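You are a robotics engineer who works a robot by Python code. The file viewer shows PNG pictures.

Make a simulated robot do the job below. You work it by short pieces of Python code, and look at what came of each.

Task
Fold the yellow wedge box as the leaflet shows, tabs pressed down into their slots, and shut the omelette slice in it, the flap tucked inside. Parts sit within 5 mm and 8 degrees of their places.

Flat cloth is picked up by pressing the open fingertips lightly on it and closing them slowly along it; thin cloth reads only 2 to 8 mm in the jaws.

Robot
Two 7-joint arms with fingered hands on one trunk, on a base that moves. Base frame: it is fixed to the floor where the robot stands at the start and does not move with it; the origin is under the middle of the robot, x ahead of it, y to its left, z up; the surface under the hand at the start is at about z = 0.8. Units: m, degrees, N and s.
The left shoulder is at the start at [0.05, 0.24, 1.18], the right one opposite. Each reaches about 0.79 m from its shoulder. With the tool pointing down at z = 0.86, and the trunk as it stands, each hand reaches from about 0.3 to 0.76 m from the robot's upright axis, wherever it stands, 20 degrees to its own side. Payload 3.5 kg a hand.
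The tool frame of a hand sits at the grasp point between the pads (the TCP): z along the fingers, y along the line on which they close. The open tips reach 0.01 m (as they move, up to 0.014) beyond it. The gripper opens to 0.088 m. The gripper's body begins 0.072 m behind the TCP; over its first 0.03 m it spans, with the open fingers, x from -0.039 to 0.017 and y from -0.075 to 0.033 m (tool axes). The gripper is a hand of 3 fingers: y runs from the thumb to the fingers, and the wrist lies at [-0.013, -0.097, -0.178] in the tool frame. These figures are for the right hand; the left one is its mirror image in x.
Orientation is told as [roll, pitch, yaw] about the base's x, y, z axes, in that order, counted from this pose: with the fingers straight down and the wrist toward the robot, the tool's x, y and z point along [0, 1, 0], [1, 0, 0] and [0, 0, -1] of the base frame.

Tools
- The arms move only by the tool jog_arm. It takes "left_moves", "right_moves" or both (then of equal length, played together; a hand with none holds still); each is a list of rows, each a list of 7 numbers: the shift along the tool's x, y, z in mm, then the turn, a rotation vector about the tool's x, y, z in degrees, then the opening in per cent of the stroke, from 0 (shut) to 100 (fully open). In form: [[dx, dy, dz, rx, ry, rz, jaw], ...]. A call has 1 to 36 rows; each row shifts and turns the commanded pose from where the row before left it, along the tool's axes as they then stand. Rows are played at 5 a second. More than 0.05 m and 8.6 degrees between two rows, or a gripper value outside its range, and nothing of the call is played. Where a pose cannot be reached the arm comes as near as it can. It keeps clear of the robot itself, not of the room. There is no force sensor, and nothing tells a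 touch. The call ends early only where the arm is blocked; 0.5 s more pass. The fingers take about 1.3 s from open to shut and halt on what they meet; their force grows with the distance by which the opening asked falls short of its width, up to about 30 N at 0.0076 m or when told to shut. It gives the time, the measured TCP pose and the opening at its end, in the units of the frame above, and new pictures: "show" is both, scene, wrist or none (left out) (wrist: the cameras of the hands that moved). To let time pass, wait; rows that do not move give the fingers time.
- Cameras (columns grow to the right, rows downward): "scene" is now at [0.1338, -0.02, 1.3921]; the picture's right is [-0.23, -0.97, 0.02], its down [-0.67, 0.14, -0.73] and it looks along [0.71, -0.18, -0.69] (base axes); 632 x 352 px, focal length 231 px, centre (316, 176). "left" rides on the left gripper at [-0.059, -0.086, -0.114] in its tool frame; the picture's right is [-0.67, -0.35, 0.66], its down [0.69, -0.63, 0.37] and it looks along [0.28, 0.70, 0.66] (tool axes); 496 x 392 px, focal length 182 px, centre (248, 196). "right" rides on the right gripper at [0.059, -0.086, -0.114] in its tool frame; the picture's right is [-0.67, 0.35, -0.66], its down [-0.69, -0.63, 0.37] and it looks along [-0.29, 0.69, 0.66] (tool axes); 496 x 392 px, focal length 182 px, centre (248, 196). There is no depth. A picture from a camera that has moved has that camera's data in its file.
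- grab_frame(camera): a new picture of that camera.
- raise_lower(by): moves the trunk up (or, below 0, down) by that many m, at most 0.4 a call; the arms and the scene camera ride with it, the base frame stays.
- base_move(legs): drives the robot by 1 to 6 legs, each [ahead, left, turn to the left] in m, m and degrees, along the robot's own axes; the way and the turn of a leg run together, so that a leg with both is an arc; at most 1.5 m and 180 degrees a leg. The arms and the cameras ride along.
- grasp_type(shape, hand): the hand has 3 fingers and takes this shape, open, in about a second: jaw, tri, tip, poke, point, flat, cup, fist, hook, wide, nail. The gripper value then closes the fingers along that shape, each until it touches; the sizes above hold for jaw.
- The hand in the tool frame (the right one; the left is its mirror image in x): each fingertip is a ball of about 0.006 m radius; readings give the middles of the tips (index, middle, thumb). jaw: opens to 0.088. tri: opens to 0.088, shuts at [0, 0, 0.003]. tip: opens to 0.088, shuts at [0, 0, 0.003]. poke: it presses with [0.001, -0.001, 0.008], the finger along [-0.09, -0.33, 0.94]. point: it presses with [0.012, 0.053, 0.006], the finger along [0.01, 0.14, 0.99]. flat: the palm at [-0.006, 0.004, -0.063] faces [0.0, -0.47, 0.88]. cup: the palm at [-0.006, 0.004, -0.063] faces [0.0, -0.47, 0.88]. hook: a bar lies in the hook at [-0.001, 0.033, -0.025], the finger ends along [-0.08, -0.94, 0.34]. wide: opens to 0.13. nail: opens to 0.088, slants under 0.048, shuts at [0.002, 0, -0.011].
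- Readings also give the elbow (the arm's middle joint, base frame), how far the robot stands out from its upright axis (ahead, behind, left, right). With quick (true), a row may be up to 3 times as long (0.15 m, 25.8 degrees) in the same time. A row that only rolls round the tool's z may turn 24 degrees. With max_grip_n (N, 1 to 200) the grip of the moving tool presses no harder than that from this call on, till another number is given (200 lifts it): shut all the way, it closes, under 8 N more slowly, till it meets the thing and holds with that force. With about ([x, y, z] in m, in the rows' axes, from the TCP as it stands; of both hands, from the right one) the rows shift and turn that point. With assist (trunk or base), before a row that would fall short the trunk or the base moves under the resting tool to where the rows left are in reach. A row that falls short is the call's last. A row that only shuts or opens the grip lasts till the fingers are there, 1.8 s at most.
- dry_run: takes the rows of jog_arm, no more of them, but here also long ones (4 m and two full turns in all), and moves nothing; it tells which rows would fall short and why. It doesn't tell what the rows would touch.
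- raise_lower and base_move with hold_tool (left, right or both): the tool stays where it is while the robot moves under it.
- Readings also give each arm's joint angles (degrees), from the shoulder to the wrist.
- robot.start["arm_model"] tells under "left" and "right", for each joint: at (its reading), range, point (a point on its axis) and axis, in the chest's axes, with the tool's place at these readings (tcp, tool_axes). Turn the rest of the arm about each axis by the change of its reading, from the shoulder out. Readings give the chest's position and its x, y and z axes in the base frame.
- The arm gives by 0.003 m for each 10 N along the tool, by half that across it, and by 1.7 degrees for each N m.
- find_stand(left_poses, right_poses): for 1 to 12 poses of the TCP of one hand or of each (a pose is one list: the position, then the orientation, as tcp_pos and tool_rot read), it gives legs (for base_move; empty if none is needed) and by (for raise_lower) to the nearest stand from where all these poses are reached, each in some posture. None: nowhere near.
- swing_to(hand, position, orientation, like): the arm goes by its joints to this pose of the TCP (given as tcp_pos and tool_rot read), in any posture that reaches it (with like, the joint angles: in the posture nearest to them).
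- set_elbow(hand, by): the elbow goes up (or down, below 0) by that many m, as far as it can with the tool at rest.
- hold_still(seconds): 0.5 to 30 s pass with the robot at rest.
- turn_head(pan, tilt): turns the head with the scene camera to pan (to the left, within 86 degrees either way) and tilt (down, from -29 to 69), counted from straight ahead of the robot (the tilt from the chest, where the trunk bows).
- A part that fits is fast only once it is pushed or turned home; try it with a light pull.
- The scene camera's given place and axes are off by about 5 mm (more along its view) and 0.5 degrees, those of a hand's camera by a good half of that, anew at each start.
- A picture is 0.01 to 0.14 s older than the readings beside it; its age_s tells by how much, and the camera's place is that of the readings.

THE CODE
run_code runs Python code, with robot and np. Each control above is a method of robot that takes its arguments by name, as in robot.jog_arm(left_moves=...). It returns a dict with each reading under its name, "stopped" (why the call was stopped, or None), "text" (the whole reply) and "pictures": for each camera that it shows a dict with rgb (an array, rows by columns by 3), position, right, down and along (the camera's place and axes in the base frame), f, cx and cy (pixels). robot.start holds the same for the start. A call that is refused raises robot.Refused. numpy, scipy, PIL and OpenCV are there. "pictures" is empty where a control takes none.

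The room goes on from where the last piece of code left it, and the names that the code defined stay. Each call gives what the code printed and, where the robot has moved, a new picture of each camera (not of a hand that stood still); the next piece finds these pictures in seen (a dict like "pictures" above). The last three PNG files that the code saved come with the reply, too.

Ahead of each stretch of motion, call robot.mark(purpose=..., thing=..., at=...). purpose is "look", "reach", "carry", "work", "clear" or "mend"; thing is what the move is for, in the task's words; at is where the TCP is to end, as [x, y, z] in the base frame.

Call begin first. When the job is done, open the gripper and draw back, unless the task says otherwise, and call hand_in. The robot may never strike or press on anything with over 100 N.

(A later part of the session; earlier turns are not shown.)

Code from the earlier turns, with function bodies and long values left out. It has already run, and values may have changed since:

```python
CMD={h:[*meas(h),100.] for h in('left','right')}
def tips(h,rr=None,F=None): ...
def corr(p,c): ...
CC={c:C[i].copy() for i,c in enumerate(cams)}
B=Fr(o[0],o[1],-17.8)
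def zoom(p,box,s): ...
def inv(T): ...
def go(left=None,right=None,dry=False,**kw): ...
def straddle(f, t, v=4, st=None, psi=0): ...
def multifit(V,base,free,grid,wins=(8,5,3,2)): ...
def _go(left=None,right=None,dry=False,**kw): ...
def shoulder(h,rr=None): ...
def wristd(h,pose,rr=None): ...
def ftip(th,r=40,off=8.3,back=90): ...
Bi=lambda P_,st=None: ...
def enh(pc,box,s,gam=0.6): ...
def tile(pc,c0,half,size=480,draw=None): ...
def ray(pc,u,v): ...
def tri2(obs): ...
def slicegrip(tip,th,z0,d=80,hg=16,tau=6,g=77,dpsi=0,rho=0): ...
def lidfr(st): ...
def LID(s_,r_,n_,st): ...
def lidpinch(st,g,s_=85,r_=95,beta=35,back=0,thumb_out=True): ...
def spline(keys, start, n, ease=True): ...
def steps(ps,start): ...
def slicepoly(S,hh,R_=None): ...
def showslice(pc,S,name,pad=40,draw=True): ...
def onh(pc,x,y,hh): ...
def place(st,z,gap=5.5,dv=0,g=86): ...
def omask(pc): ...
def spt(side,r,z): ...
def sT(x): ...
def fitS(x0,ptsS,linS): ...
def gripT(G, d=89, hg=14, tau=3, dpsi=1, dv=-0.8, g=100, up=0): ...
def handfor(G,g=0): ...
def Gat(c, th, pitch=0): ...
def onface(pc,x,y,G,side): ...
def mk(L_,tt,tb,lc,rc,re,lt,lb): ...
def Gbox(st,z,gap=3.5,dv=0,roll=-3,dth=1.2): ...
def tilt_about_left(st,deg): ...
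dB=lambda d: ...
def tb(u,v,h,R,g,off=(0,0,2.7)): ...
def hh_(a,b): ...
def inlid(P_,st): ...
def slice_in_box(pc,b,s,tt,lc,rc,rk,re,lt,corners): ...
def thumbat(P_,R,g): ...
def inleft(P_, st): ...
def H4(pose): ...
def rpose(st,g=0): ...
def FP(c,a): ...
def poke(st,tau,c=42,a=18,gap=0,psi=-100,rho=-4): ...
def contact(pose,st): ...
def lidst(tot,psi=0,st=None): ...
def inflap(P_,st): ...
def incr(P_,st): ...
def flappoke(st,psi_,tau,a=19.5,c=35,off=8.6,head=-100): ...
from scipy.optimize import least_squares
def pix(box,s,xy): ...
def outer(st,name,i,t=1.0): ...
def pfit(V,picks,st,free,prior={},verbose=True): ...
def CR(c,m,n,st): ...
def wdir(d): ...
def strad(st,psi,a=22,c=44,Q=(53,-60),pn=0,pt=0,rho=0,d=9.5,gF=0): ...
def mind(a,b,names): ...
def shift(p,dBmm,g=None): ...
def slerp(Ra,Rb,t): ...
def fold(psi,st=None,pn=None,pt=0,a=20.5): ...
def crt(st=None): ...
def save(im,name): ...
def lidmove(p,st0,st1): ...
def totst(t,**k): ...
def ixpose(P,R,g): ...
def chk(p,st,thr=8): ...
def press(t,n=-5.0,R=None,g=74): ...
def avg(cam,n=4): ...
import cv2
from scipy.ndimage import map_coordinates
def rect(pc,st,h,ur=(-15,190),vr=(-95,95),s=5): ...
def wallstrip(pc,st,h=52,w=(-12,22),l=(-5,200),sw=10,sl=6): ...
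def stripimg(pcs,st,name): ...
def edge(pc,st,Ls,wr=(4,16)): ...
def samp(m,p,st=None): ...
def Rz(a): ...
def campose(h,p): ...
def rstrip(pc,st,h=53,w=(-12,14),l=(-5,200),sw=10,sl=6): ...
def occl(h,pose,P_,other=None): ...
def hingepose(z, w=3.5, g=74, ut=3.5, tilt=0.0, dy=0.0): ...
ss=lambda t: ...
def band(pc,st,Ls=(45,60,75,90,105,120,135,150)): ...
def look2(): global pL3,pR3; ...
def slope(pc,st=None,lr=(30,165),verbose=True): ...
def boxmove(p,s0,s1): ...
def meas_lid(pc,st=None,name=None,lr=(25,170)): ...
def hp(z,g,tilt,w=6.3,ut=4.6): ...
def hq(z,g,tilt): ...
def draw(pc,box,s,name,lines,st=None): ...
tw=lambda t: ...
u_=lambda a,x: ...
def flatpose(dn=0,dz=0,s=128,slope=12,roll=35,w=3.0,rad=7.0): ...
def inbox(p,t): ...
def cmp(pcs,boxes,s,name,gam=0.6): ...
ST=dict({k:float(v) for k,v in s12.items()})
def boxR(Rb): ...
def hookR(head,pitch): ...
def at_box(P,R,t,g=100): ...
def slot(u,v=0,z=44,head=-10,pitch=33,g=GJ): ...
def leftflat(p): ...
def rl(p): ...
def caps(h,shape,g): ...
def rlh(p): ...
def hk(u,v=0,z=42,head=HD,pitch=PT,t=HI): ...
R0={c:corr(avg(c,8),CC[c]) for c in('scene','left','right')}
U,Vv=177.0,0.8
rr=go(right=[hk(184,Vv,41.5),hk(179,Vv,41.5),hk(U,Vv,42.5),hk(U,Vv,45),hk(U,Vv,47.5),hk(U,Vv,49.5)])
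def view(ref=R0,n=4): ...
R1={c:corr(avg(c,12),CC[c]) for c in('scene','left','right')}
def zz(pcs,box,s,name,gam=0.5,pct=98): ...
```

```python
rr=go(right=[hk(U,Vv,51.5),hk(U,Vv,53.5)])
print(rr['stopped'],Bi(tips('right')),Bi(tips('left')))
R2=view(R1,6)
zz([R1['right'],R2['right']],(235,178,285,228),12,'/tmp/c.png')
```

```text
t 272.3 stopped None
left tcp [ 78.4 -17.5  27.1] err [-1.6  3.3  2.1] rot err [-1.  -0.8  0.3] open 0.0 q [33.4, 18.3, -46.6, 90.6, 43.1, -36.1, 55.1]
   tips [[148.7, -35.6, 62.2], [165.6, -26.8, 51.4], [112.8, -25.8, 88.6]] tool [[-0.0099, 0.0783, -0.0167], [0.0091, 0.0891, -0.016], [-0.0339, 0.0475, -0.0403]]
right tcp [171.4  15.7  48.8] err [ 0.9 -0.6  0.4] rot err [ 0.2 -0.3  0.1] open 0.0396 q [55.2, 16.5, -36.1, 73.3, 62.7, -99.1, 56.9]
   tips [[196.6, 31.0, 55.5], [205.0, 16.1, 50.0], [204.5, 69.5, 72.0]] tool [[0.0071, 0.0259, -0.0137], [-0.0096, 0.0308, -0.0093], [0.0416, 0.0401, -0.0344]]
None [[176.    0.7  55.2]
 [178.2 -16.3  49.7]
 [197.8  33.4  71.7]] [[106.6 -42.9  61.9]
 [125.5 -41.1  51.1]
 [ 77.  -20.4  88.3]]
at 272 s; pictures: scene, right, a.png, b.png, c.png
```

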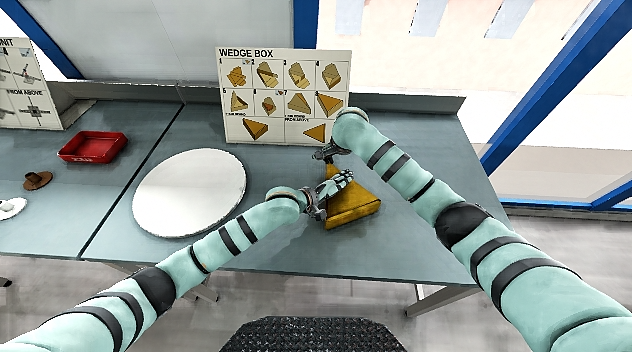

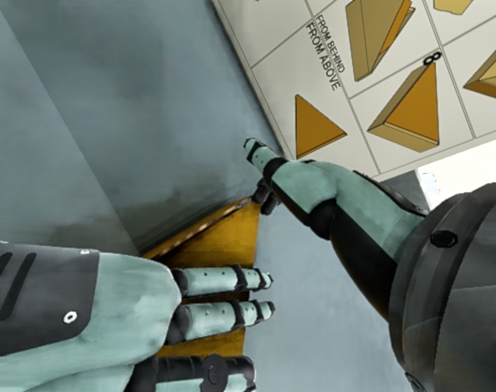

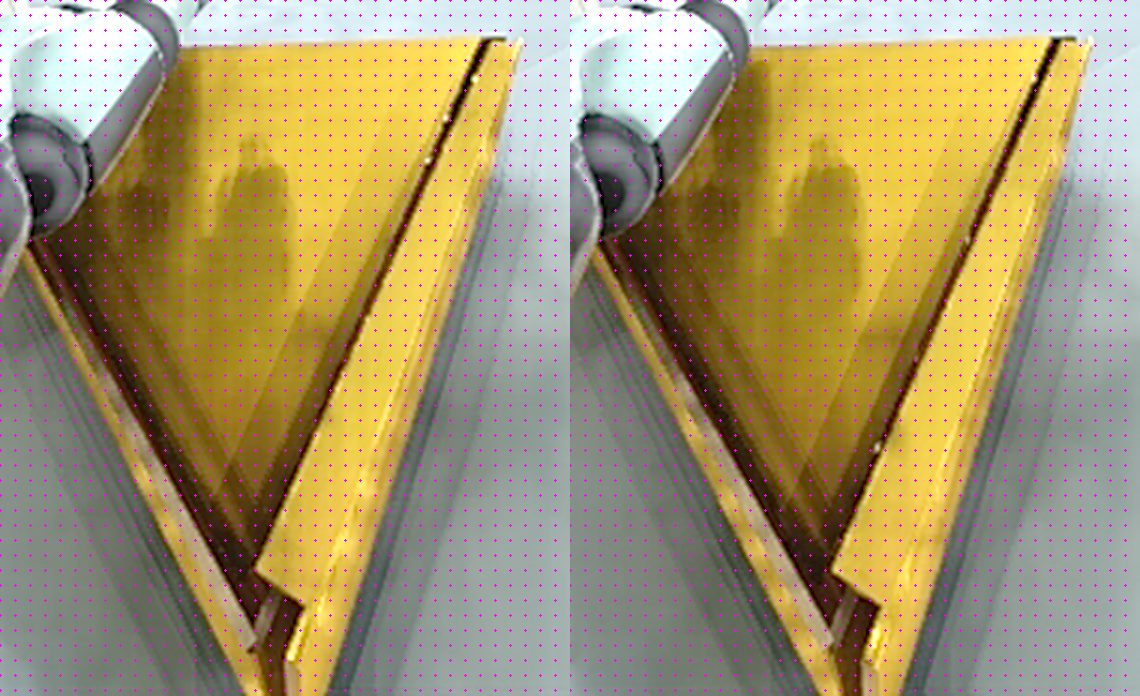

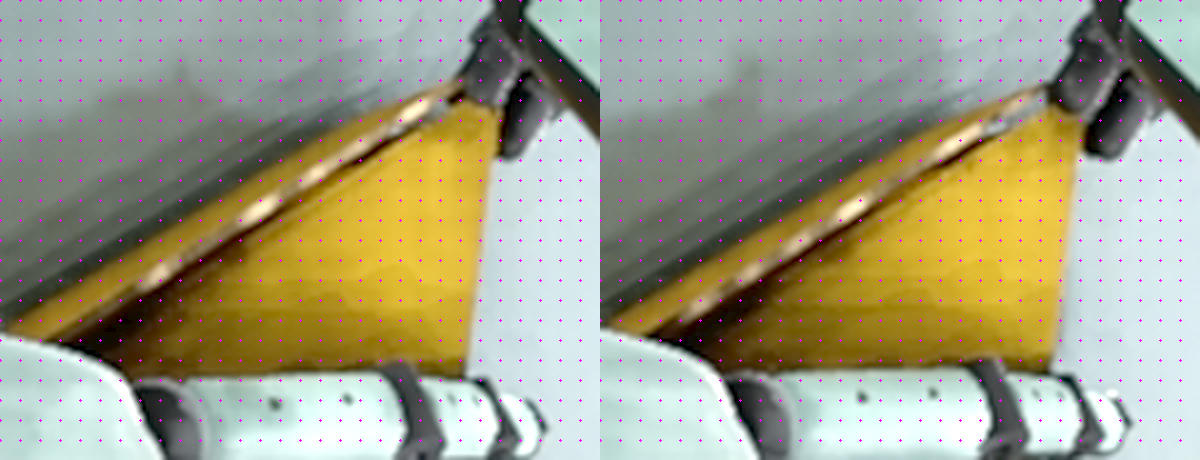

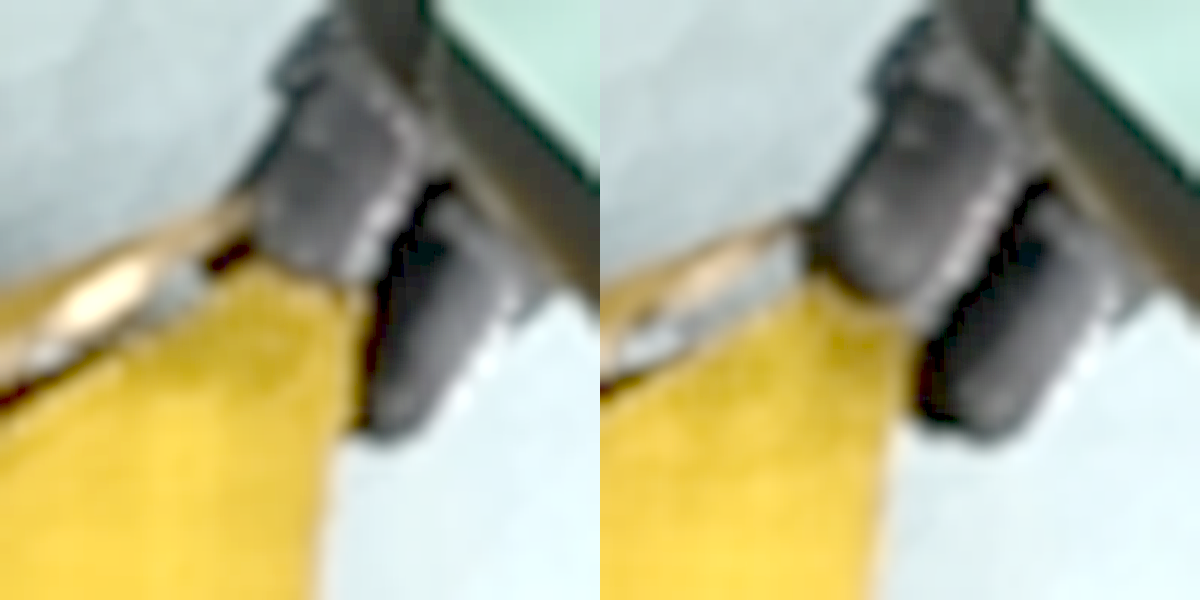

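```python
rr=go(right=[hk(U-0.3,Vv,55),hk(U-0.6,Vv,56.5)])
print(rr['stopped'],Bi(tips('right')),Bi(tips('left')))
R3=view(R2,6)
zz([R2['right'],R3['right']],(235,178,285,228),12,'/tmp/c.png')
```

```text
t 273.2 stopped None
left tcp [ 78.5 -17.9  27.3] err [-1.5  3.   2.3] rot err [-1.  -0.9  0.2] open 0.0 q [33.4, 18.3, -46.6, 90.7, 43.1, -36.2, 55.1]
   tips [[148.7, -36.0, 62.5], [167.2, -26.7, 52.8], [112.8, -26.2, 88.8]] tool [[-0.0099, 0.0783, -0.0167], [0.0093, 0.0906, -0.0173], [-0.0339, 0.0475, -0.0403]]
right tcp [169.1  16.4  50.6] err [-0.8  0.3 -0.8] rot err [ 0.1 -0.1  0.1] open 0.04 q [54.9, 16.7, -36.0, 74.3, 63.1, -100.1, 57.7]
   tips [[197.6, 31.6, 56.1], [202.7, 16.8, 51.7], [202.2, 70.3, 73.6]] tool [[0.006, 0.0292, -0.0134], [-0.0096, 0.0308, -0.0093], [0.0416, 0.0401, -0.0344]]
None [[177.1   0.9  55.8]
 [176.3 -14.7  51.4]
 [196.   34.9  73.3]] [[106.4 -43.4  62.2]
 [127.  -41.7  52.5]
 [ 76.8 -20.7  88.5]]
at 273 s; pictures: scene, a.png, b.png, c.png
```

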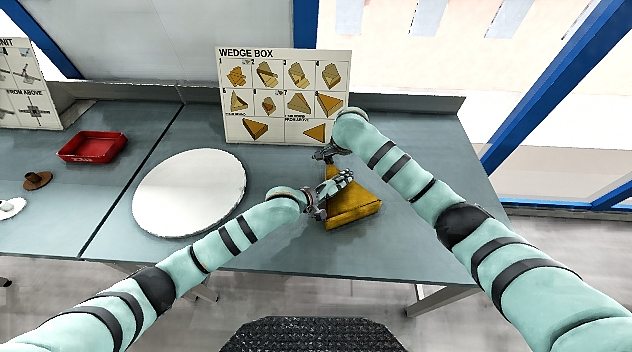

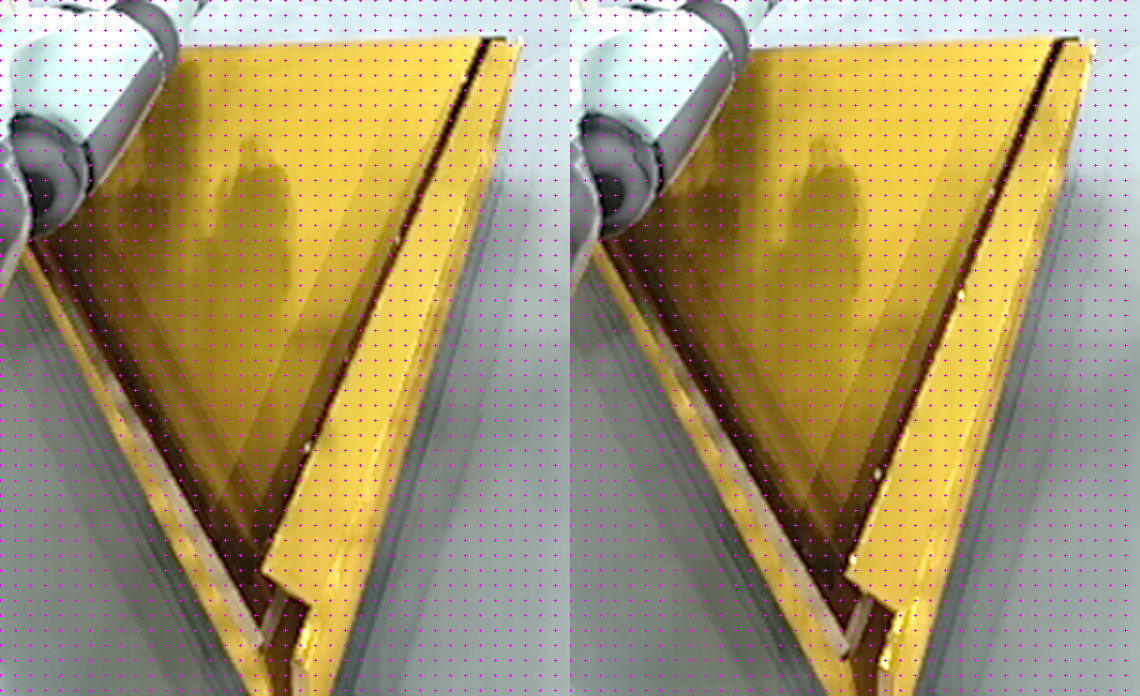

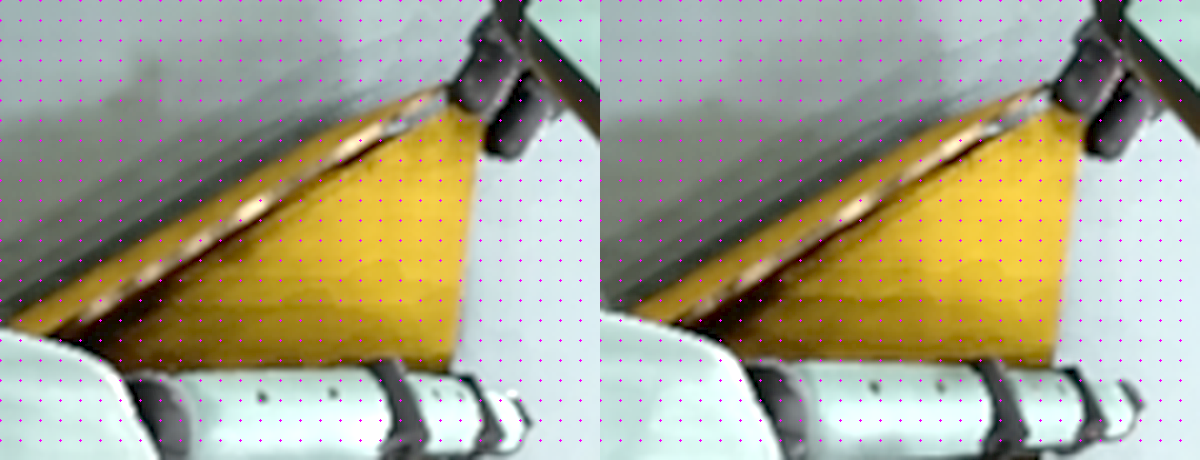

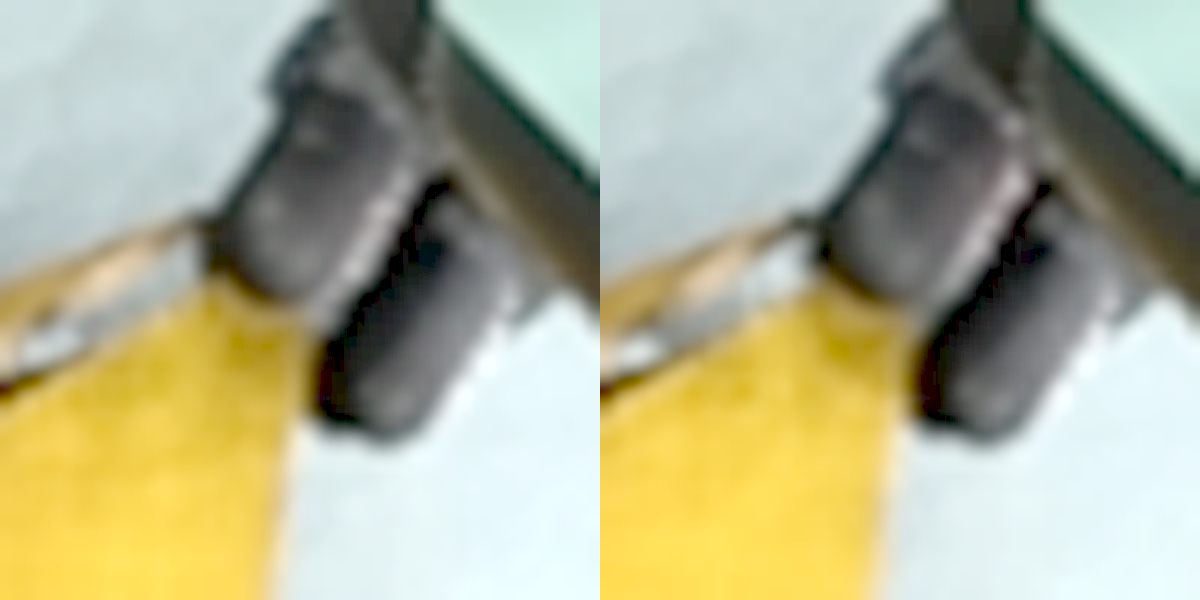

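```python
def reg(a,b,c,r=9):
    x,y=c; g=lambda p:cv2.GaussianBlur(np.log(p['rgb'].astype('float32')+20).sum(2),(0,0),0.8)
    A,Bm=g(a),g(b); yy,xx=np.mgrid[y-r:y+r+1,x-r:x+r+1]; T=A[yy,xx]; T=(T-T.mean())/T.std()
    def f(d):
        S=map_coordinates(Bm,[yy+d[1],xx+d[0]],order=1); return (((S-S.mean())/S.std())-T).ravel()
    best=min(((np.sum(f((i,j))**2),i,j) for i in range(-8,9) for j in range(-8,9)))
    s=least_squares(f,[best[1]+.01,best[2]+.01],diff_step=1e-2); return s.x.round(2)
np.set_printoptions(precision=2,suppress=True)
for nm,c in dict(leaf8=(76,89),leaf4=(50,33),backsplash=(283,102),farcorner=(335,176),nearcorner=(258,355),wallend=(252,372),hinge=(270,176)).items():
    print('L',nm,reg(R0['left'],R1['left'],c),reg(R1['left'],R2['left'],c),reg(R2['left'],R3['left'],c))
for nm,c in dict(leaf=(300,150),tri=(345,130),lfinger=(265,283),lknuckle=(175,280),screw=(70,318),apexR=(258,210),apexL=(245,200),hingeedge=(255,245),wall=(190,232),tableline=(60,130)).items():
    print('R',nm,reg(R1['right'],R2['right'],c,7),reg(R2['right'],R3['right'],c,7))
R3['scene']=corr(avg('scene',10),CC['scene'])
for nm,c in dict(apex=(329,168),rcorner=(378,203),lcorner=(326,226),lfinger=(347,176),rhand=(320,154),leaf=(345,145)).items():
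    print('S',nm,reg(R0['scene'],R1['scene'],c,5),reg(R1['scene'],R3['scene'],c,5))
```

```text
L leaf8 [0.04 0.05] [ 0.05 -0.1 ] [-0.61  0.32]
L leaf4 [0.1  0.15] [ 0.05 -0.12] [-0.71  0.26]
L backsplash [ 0.11 -0.08] [0.01 0.03] [-0.18  0.  ]
L farcorner [ 0.85 -0.26] [ 0.23 -0.11] [1.18 0.2 ]
L nearcorner [4.33 1.05] [2.06 0.27] [4.71 1.67]
L wallend [4.47 1.31] [2.03 0.52] [4.71 2.27]
L hinge [0.09 0.  ] [-0.24 -0.02] [1.37 0.17]
R leaf [-2.08  1.28] [ 0.23 -0.54]
R tri [-3.62  2.05] [-0.24 -0.31]
R lfinger [-4.13 -1.3 ] [ 0.8  -3.16]
R lknuckle [-2.18 -2.09] [ 4.27 -5.02]
R screw [ 3.31 -6.52] [-1.99  3.96]
R apexR [-2.77  0.1 ] [-0.07 -0.  ]
R apexL [ 5.48 -9.  ] [ 1.2  -0.25]
R hingeedge [-3.63 -1.75] [ 0.13 -0.55]
R wall [-3.51  1.47] [-9.85  6.7 ]
R tableline [1.27 1.33] [ 3.97 -1.32]
S apex [1.3  0.64] [ 0.24 -0.16]
S rcorner [0.8  0.14] [-0.    0.43]
S lcorner [0.44 0.58] [1.   0.56]
S lfinger [0.05 0.35] [ 0.26 -0.  ]
S rhand [1.55 1.43] [ 0.23 -0.77]
S leaf [-1.51  0.  ] [ 1.27 -0.81]
at 273 s; pictures: none, as the robot has not moved
```

```python
L0=CMD['left']; U=176.4
rr=go(left=[shift(L0,(0,0,-1.2),100),shift(L0,(0,0,-2.5),100)],right=[hk(U,Vv,57),hk(U,Vv,57.5)])
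R4=view(R3,6)
zz([R3['right'],R4['right']],(235,178,285,228),12,'/tmp/c.png')
def regs(a,b):
    print('L',{nm:reg(a['left'],b['left'],c).tolist() for nm,c in dict(leaf8=(76,89),backsplash=(283,102),farcorner=(335,176),nearcorner=(263,357),hinge=(270,176)).items()})
    print('R',{nm:reg(a['right'],b['right'],c,7).tolist() for nm,c in dict(tri=(343,130),lfinger=(263,280),apexR=(258,210),apexL=(245,200),hingeedge=(253,245)).items()})
regs(R3,R4)
```

```text
t 274.1 stopped None
left tcp [ 78.5 -19.6  26.3] err [-1.5  1.3  3.8] rot err [-1.1 -1.   0.2] open 0.0 q [33.4, 18.1, -46.7, 90.2, 42.8, -35.6, 54.8]
   tips [[148.7, -37.7, 61.7], [167.1, -28.4, 52.0], [112.7, -27.9, 87.9]] tool [[-0.0099, 0.0783, -0.0167], [0.0093, 0.0906, -0.0173], [-0.0339, 0.0475, -0.0403]]
right tcp [169.   16.2  50.8] err [-1.   0.1 -1.6] rot err [0.  0.2 0.1] open 0.04 q [55.0, 16.6, -36.0, 74.2, 63.3, -100.3, 57.8]
   tips [[196.2, 32.4, 55.3], [202.5, 16.6, 51.7], [202.2, 70.1, 73.6]] tool [[0.0074, 0.0286, -0.0124], [-0.0096, 0.0308, -0.0093], [0.0416, 0.0401, -0.0344]]
L {'leaf8': [-0.18, -0.38], 'backsplash': [0.09, 0.24], 'farcorner': [0.59, -1.28], 'nearcorner': [1.76, 1.66], 'hinge': [0.43, -0.79]}
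R {'tri': [0.01, -0.42], 'lfinger': [0.26, -1.18], 'apexR': [-0.23, 0.2], 'apexL': [-0.73, -0.57], 'hingeedge': [-0.51, -1.48]}
at 274 s; pictures: scene, a.png, b.png, c.png
```

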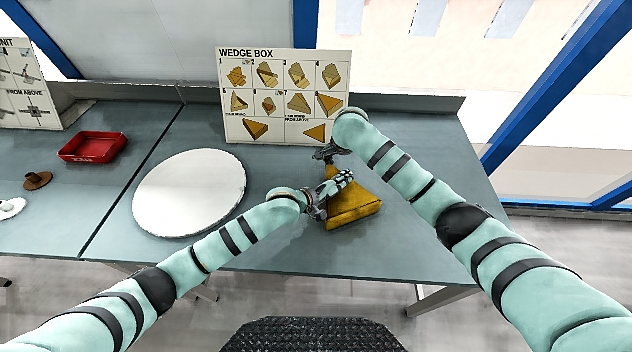

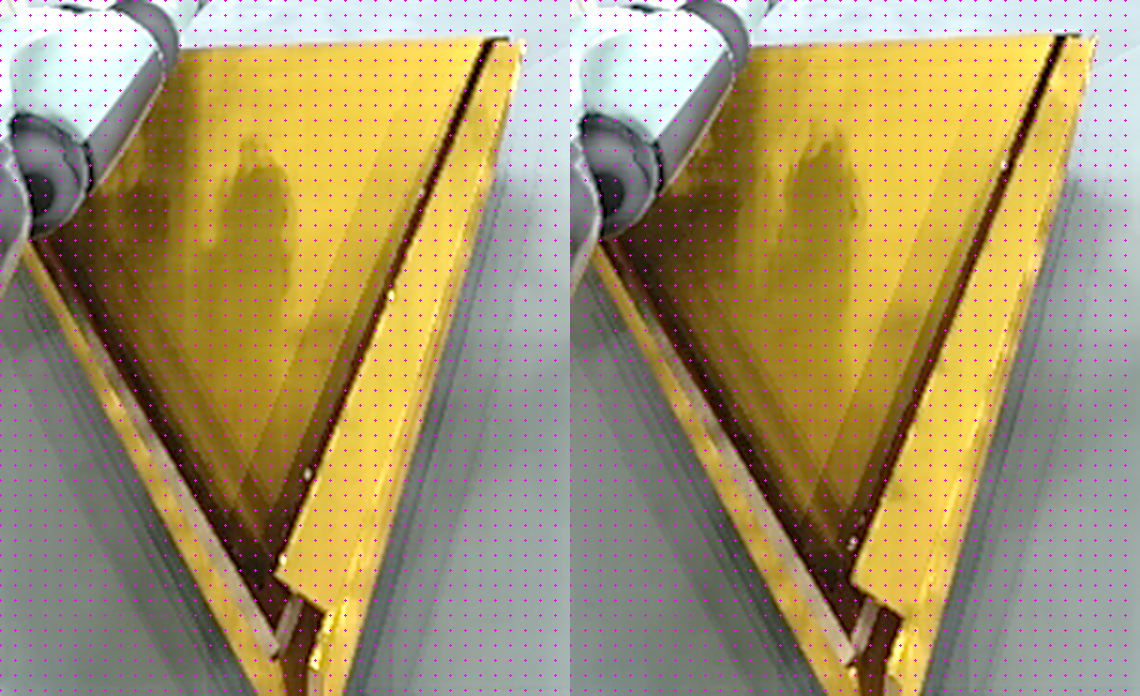

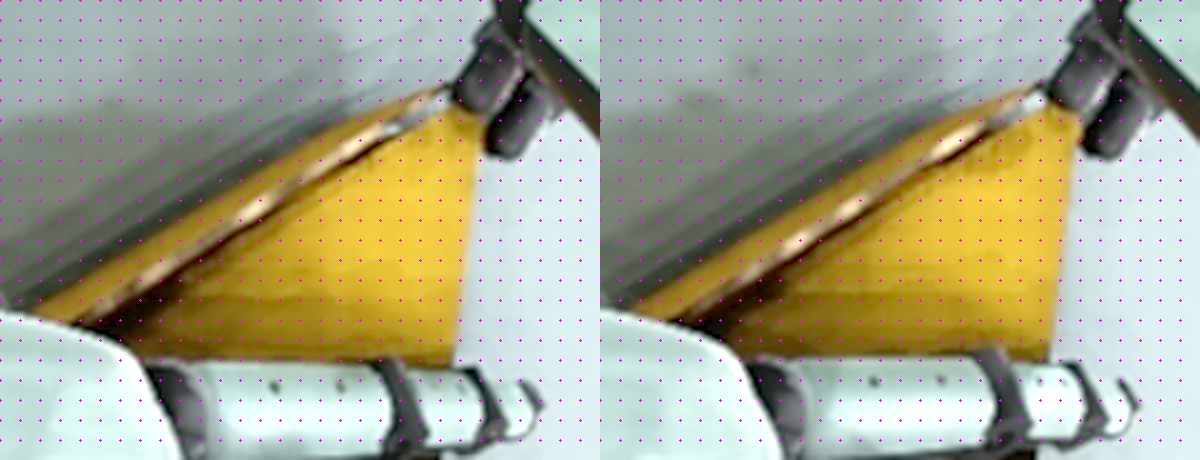

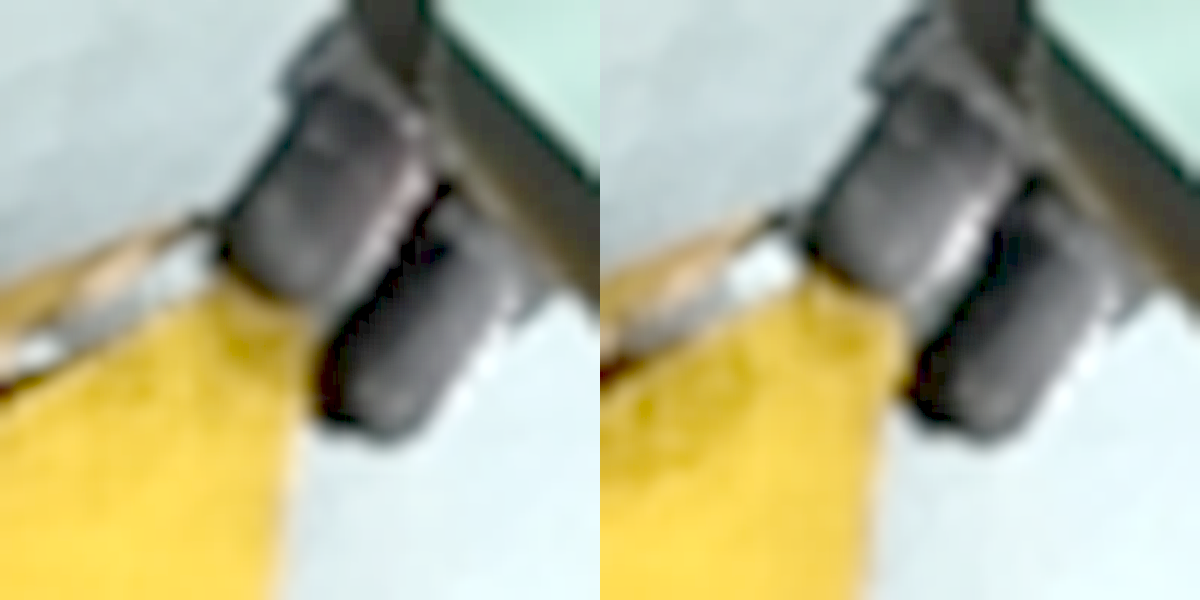

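```python
rr=go(right=[hk(U,Vv,58.2),hk(U,Vv,59)])
R5=view(R3,6)
zz([R4['right'],R5['right']],(235,178,285,228),12,'/tmp/c.png')
regs(R4,R5)
```

```text
t 275.0 stopped None
left tcp [ 78.4 -19.6  26.5] err [-1.6  1.3  4. ] rot err [-1.1 -1.1  0. ] open 0.0 q [33.5, 18.3, -46.8, 90.2, 43.1, -35.5, 54.6]
   tips [[148.8, -37.2, 63.8], [167.0, -28.7, 52.3], [112.5, -28.0, 88.1]] tool [[-0.0105, 0.0788, -0.0185], [0.0093, 0.0906, -0.0173], [-0.0339, 0.0475, -0.0403]]
right tcp [170.2  17.6  50.7] err [ 0.2  1.5 -3.2] rot err [0.1 0.1 0.2] open 0.0397 q [55.3, 16.4, -36.0, 73.8, 63.2, -100.2, 57.6]
   tips [[196.5, 32.4, 56.8], [203.8, 18.1, 51.6], [203.3, 71.5, 73.5]] tool [[0.0062, 0.0269, -0.0136], [-0.0096, 0.0308, -0.0093], [0.0416, 0.0401, -0.0344]]
L {'leaf8': [-0.76, 0.44], 'backsplash': [-0.41, 0.07], 'farcorner': [-0.18, 0.09], 'nearcorner': [0.39, -0.14], 'hinge': [-6.21, -0.06]}
R {'tri': [-0.03, 1.36], 'lfinger': [0.5, 2.15], 'apexR': [0.36, 0.0], 'apexL': [1.13, 1.96], 'hingeedge': [1.25, 1.36]}
at 275 s; pictures: scene, a.png, b.png, c.png
```

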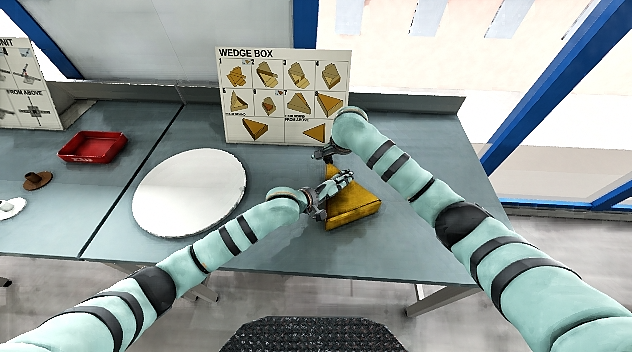

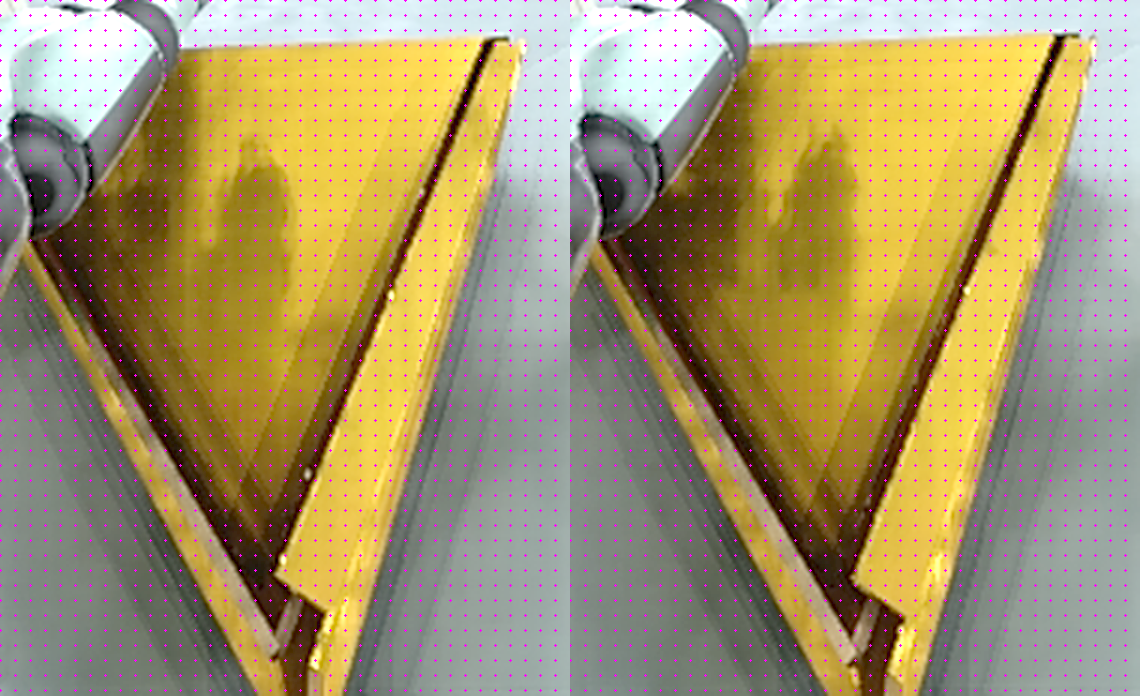

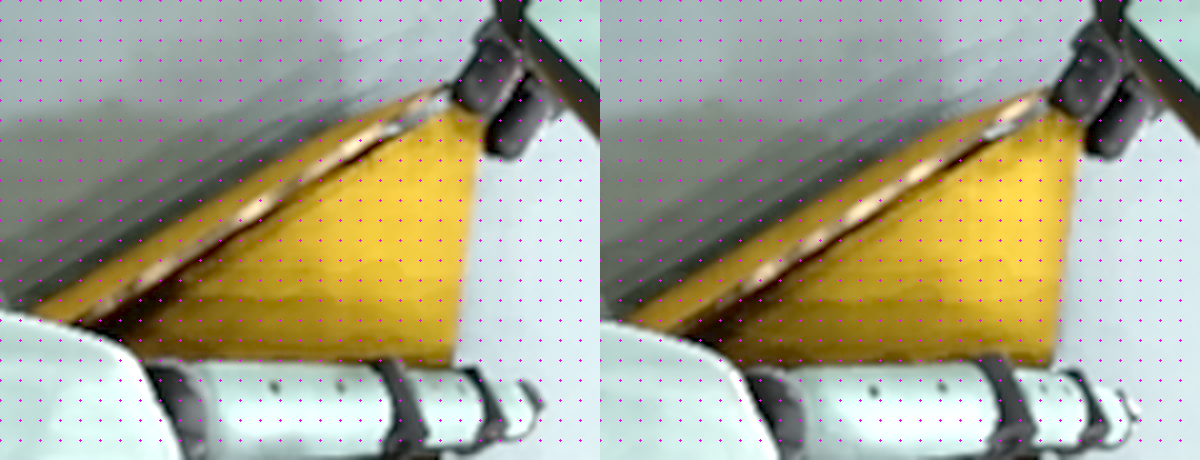

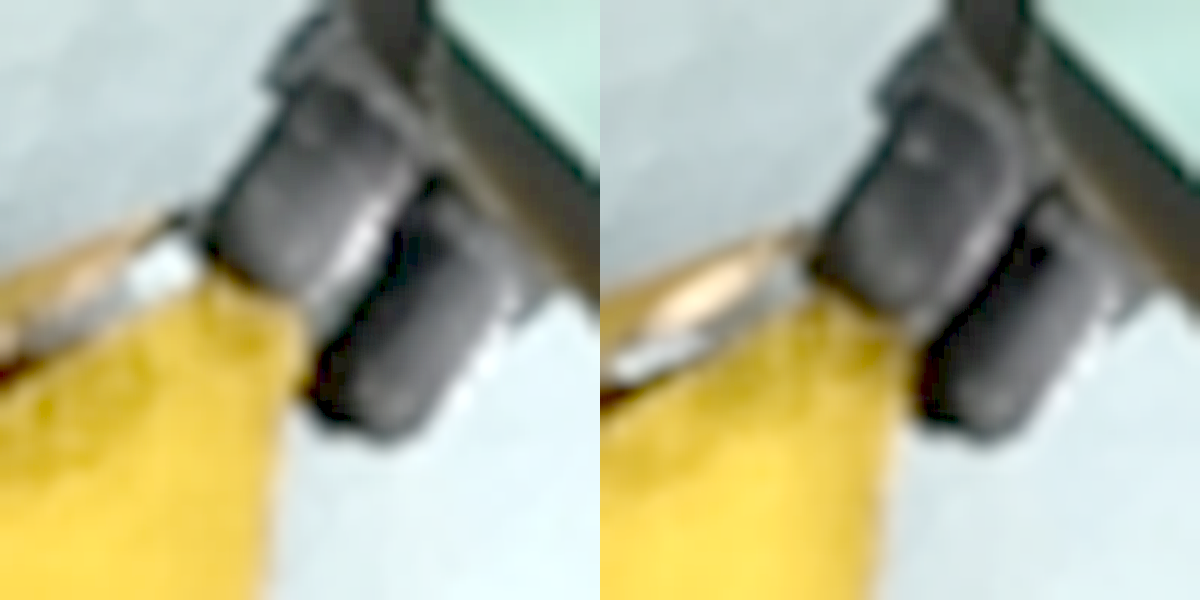

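```python
def backstrip(pc,st=None,h=53.5):
    st=st or ST
    us=np.arange(-8,18,0.1); vs=np.arange(85,-85,-1/6)
    Vg,Ug=np.meshgrid(vs,us); return us,vs,samp(pc,np.stack([Ug,Vg,np.full_like(Ug,h)],-1),st)
def showback(pcs,name,st=None):
    out=[]
    for pc in pcs:
        us,vs,im=backstrip(pc,st); im=np.ascontiguousarray((255*np.clip(im/255,0,1)**0.55).astype('uint8'))[::-1].copy()
        for u in range(-6,18,2):
            y=int((us[-1]-u)*10); cv2.putText(im,str(u),(0,y+4),0,0.35,(255,0,255),1)
            for v in range(-80,81,20): x=int((vs[0]-v)*6); cv2.line(im,(x-2,y),(x+2,y),(255,0,255),1)
        out.append(im[30:230])
    save(np.vstack(out),name)
showback([R0['left'],R3['left'],R4['left'],R5['left']],'/tmp/a.png')
stripimg([R0['left'],R4['left'],R5['left']],ST,'/tmp/b.png')
stripimg([R0['right'],R4['right'],R5['right']],ST,'/tmp/c.png')
```

```text
at 275 s; pictures: a.png, b.png, c.png
```

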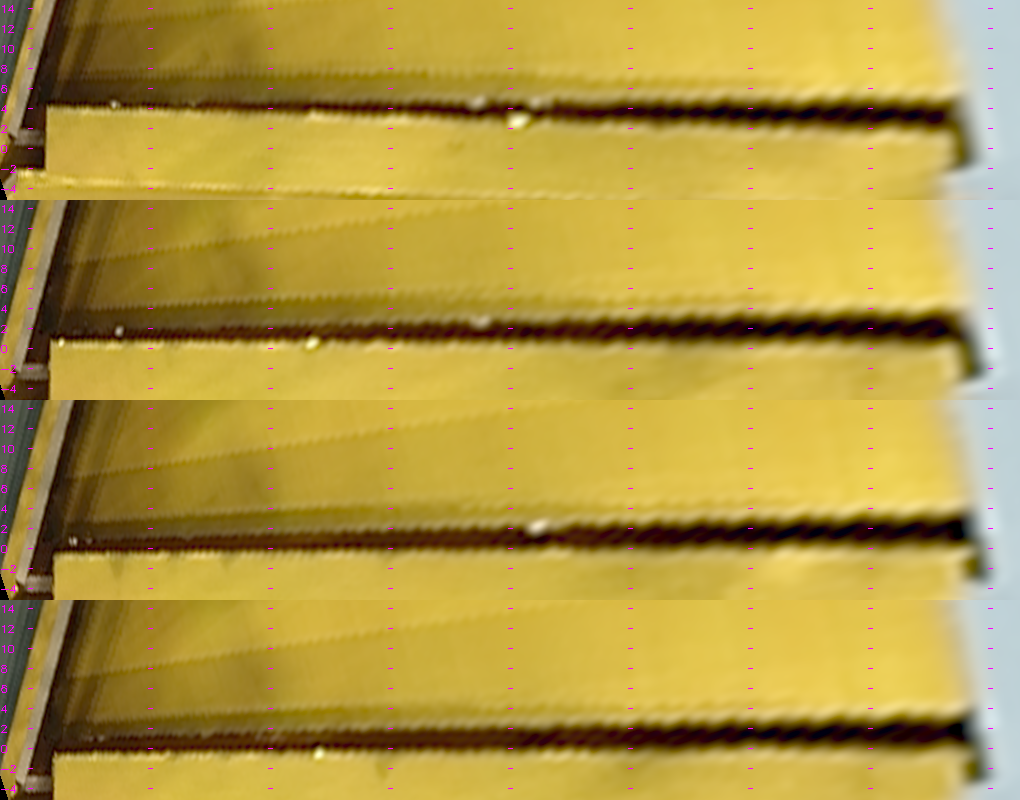

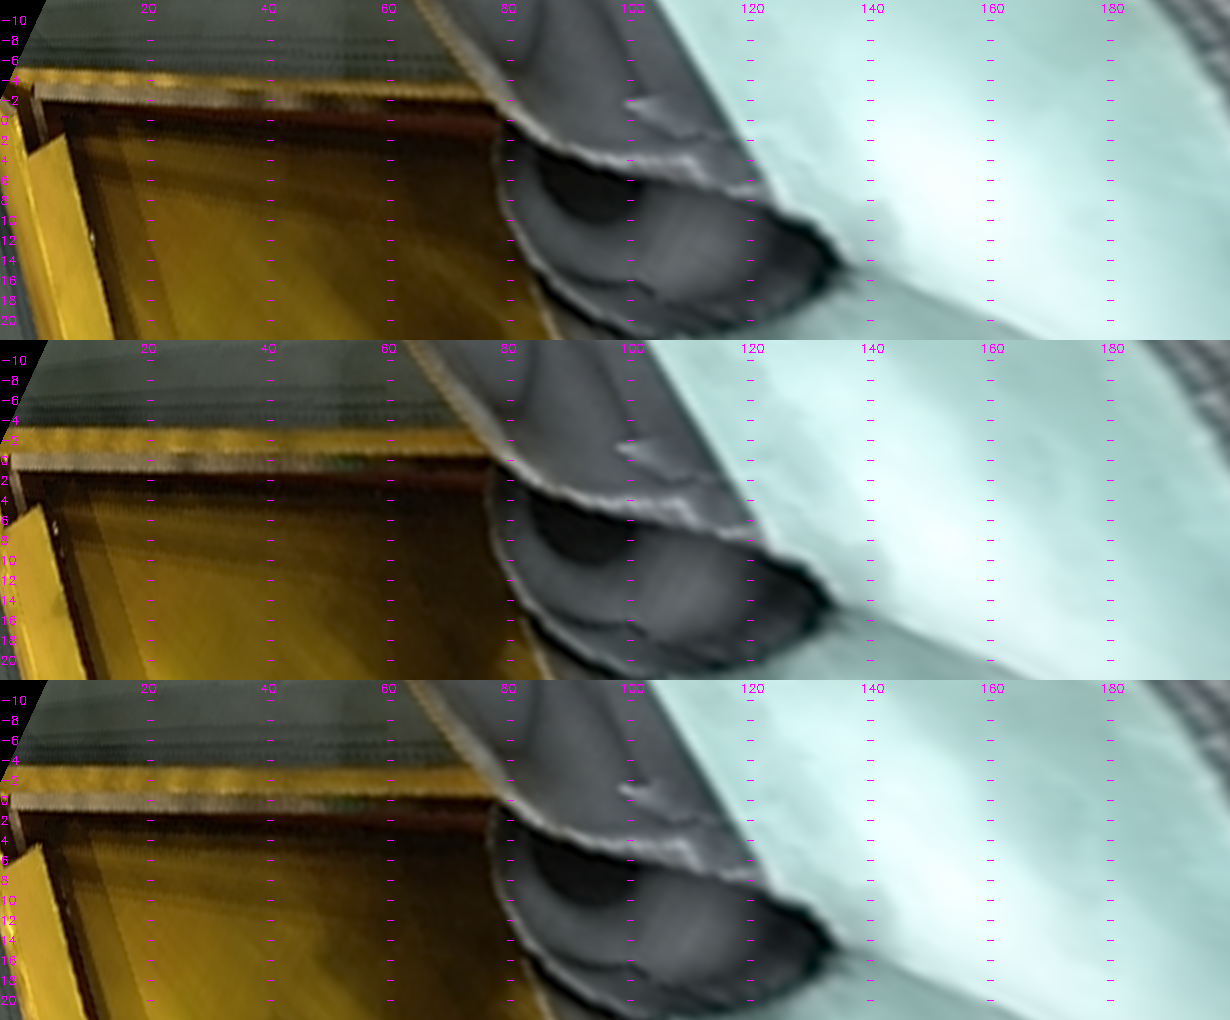

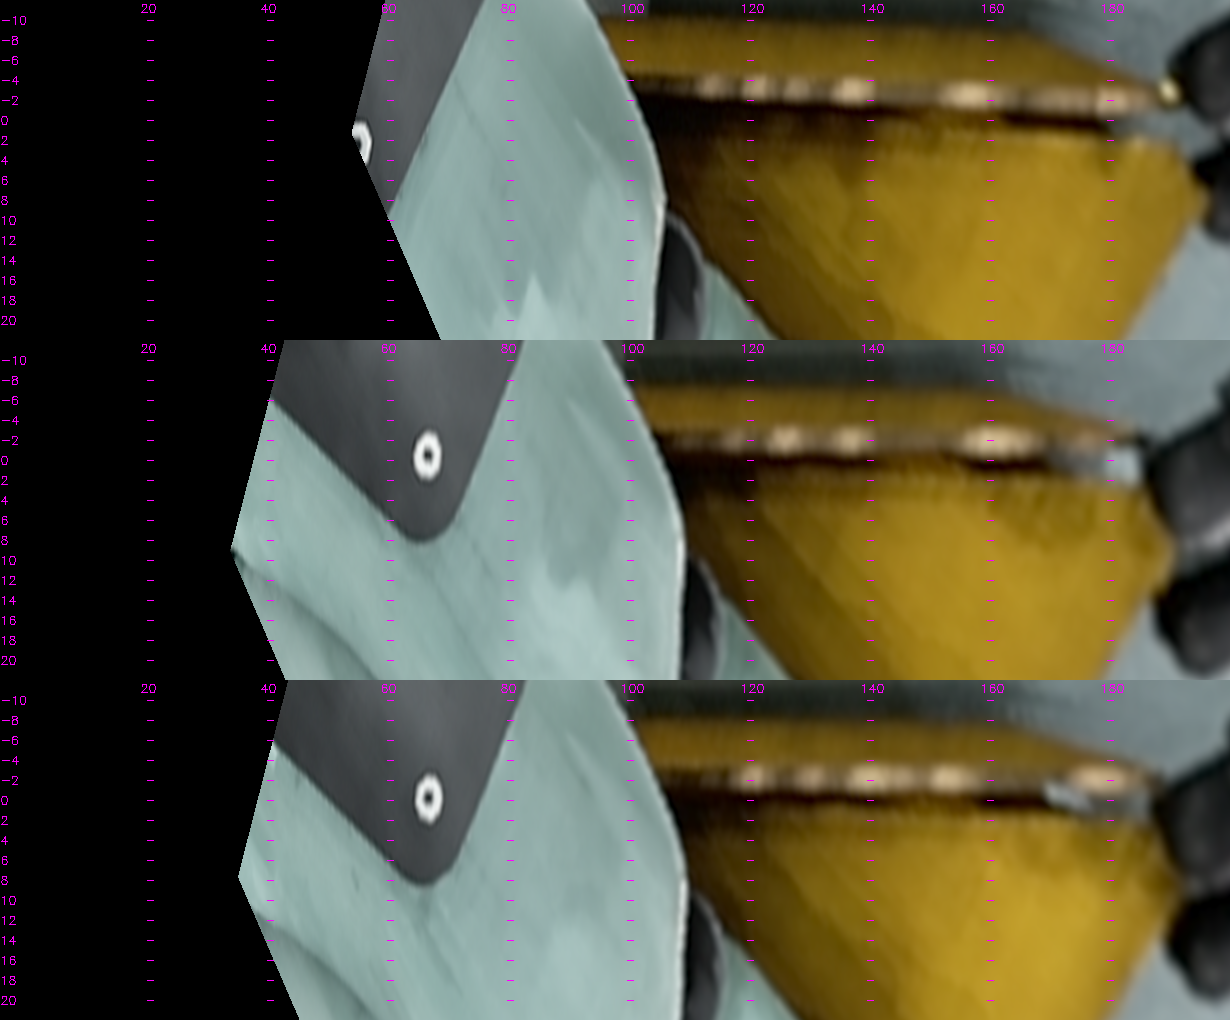

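```python
rr=go(right=[hk(U,Vv+0.5,60),hk(U,Vv+1,61)])
R6=view(R5,6)
showback([R0['left'],R5['left'],R6['left']],'/tmp/c.png')
regs(R5,R6)
```

```text
t 275.6 stopped None
left tcp [ 77.3 -19.3  25.4] err [-2.7  1.5  2.9] rot err [-1.1 -1.2  0. ] open 0.0 q [33.4, 18.3, -46.7, 90.3, 42.8, -35.5, 54.7]
   tips [[147.6, -37.0, 62.8], [165.0, -27.7, 52.3], [111.2, -27.7, 87.1]] tool [[-0.0105, 0.0788, -0.0185], [0.0089, 0.0899, -0.0184], [-0.0339, 0.0475, -0.0403]]
right tcp [168.   17.9  53.1] err [-1.6  0.8 -2.8] rot err [-0.1  0.2  0.3] open 0.0397 q [55.3, 16.5, -36.0, 74.0, 63.4, -100.5, 57.8]
   tips [[193.5, 33.4, 58.8], [201.6, 18.3, 54.0], [201.1, 71.8, 75.8]] tool [[0.0072, 0.0265, -0.0131], [-0.0096, 0.0308, -0.0093], [0.0416, 0.0401, -0.0344]]
L {'leaf8': [1.16, 1.05], 'backsplash': [0.34, 0.47], 'farcorner': [0.03, 0.32], 'nearcorner': [2.61, 0.9], 'hinge': [0.43, 0.13]}
R {'tri': [-1.14, 0.25], 'lfinger': [-0.92, -0.78], 'apexR': [-0.4, 0.21], 'apexL': [5.27, -8.54], 'hingeedge': [-2.19, -0.57]}
at 276 s; pictures: scene, a.png, b.png, c.png
```

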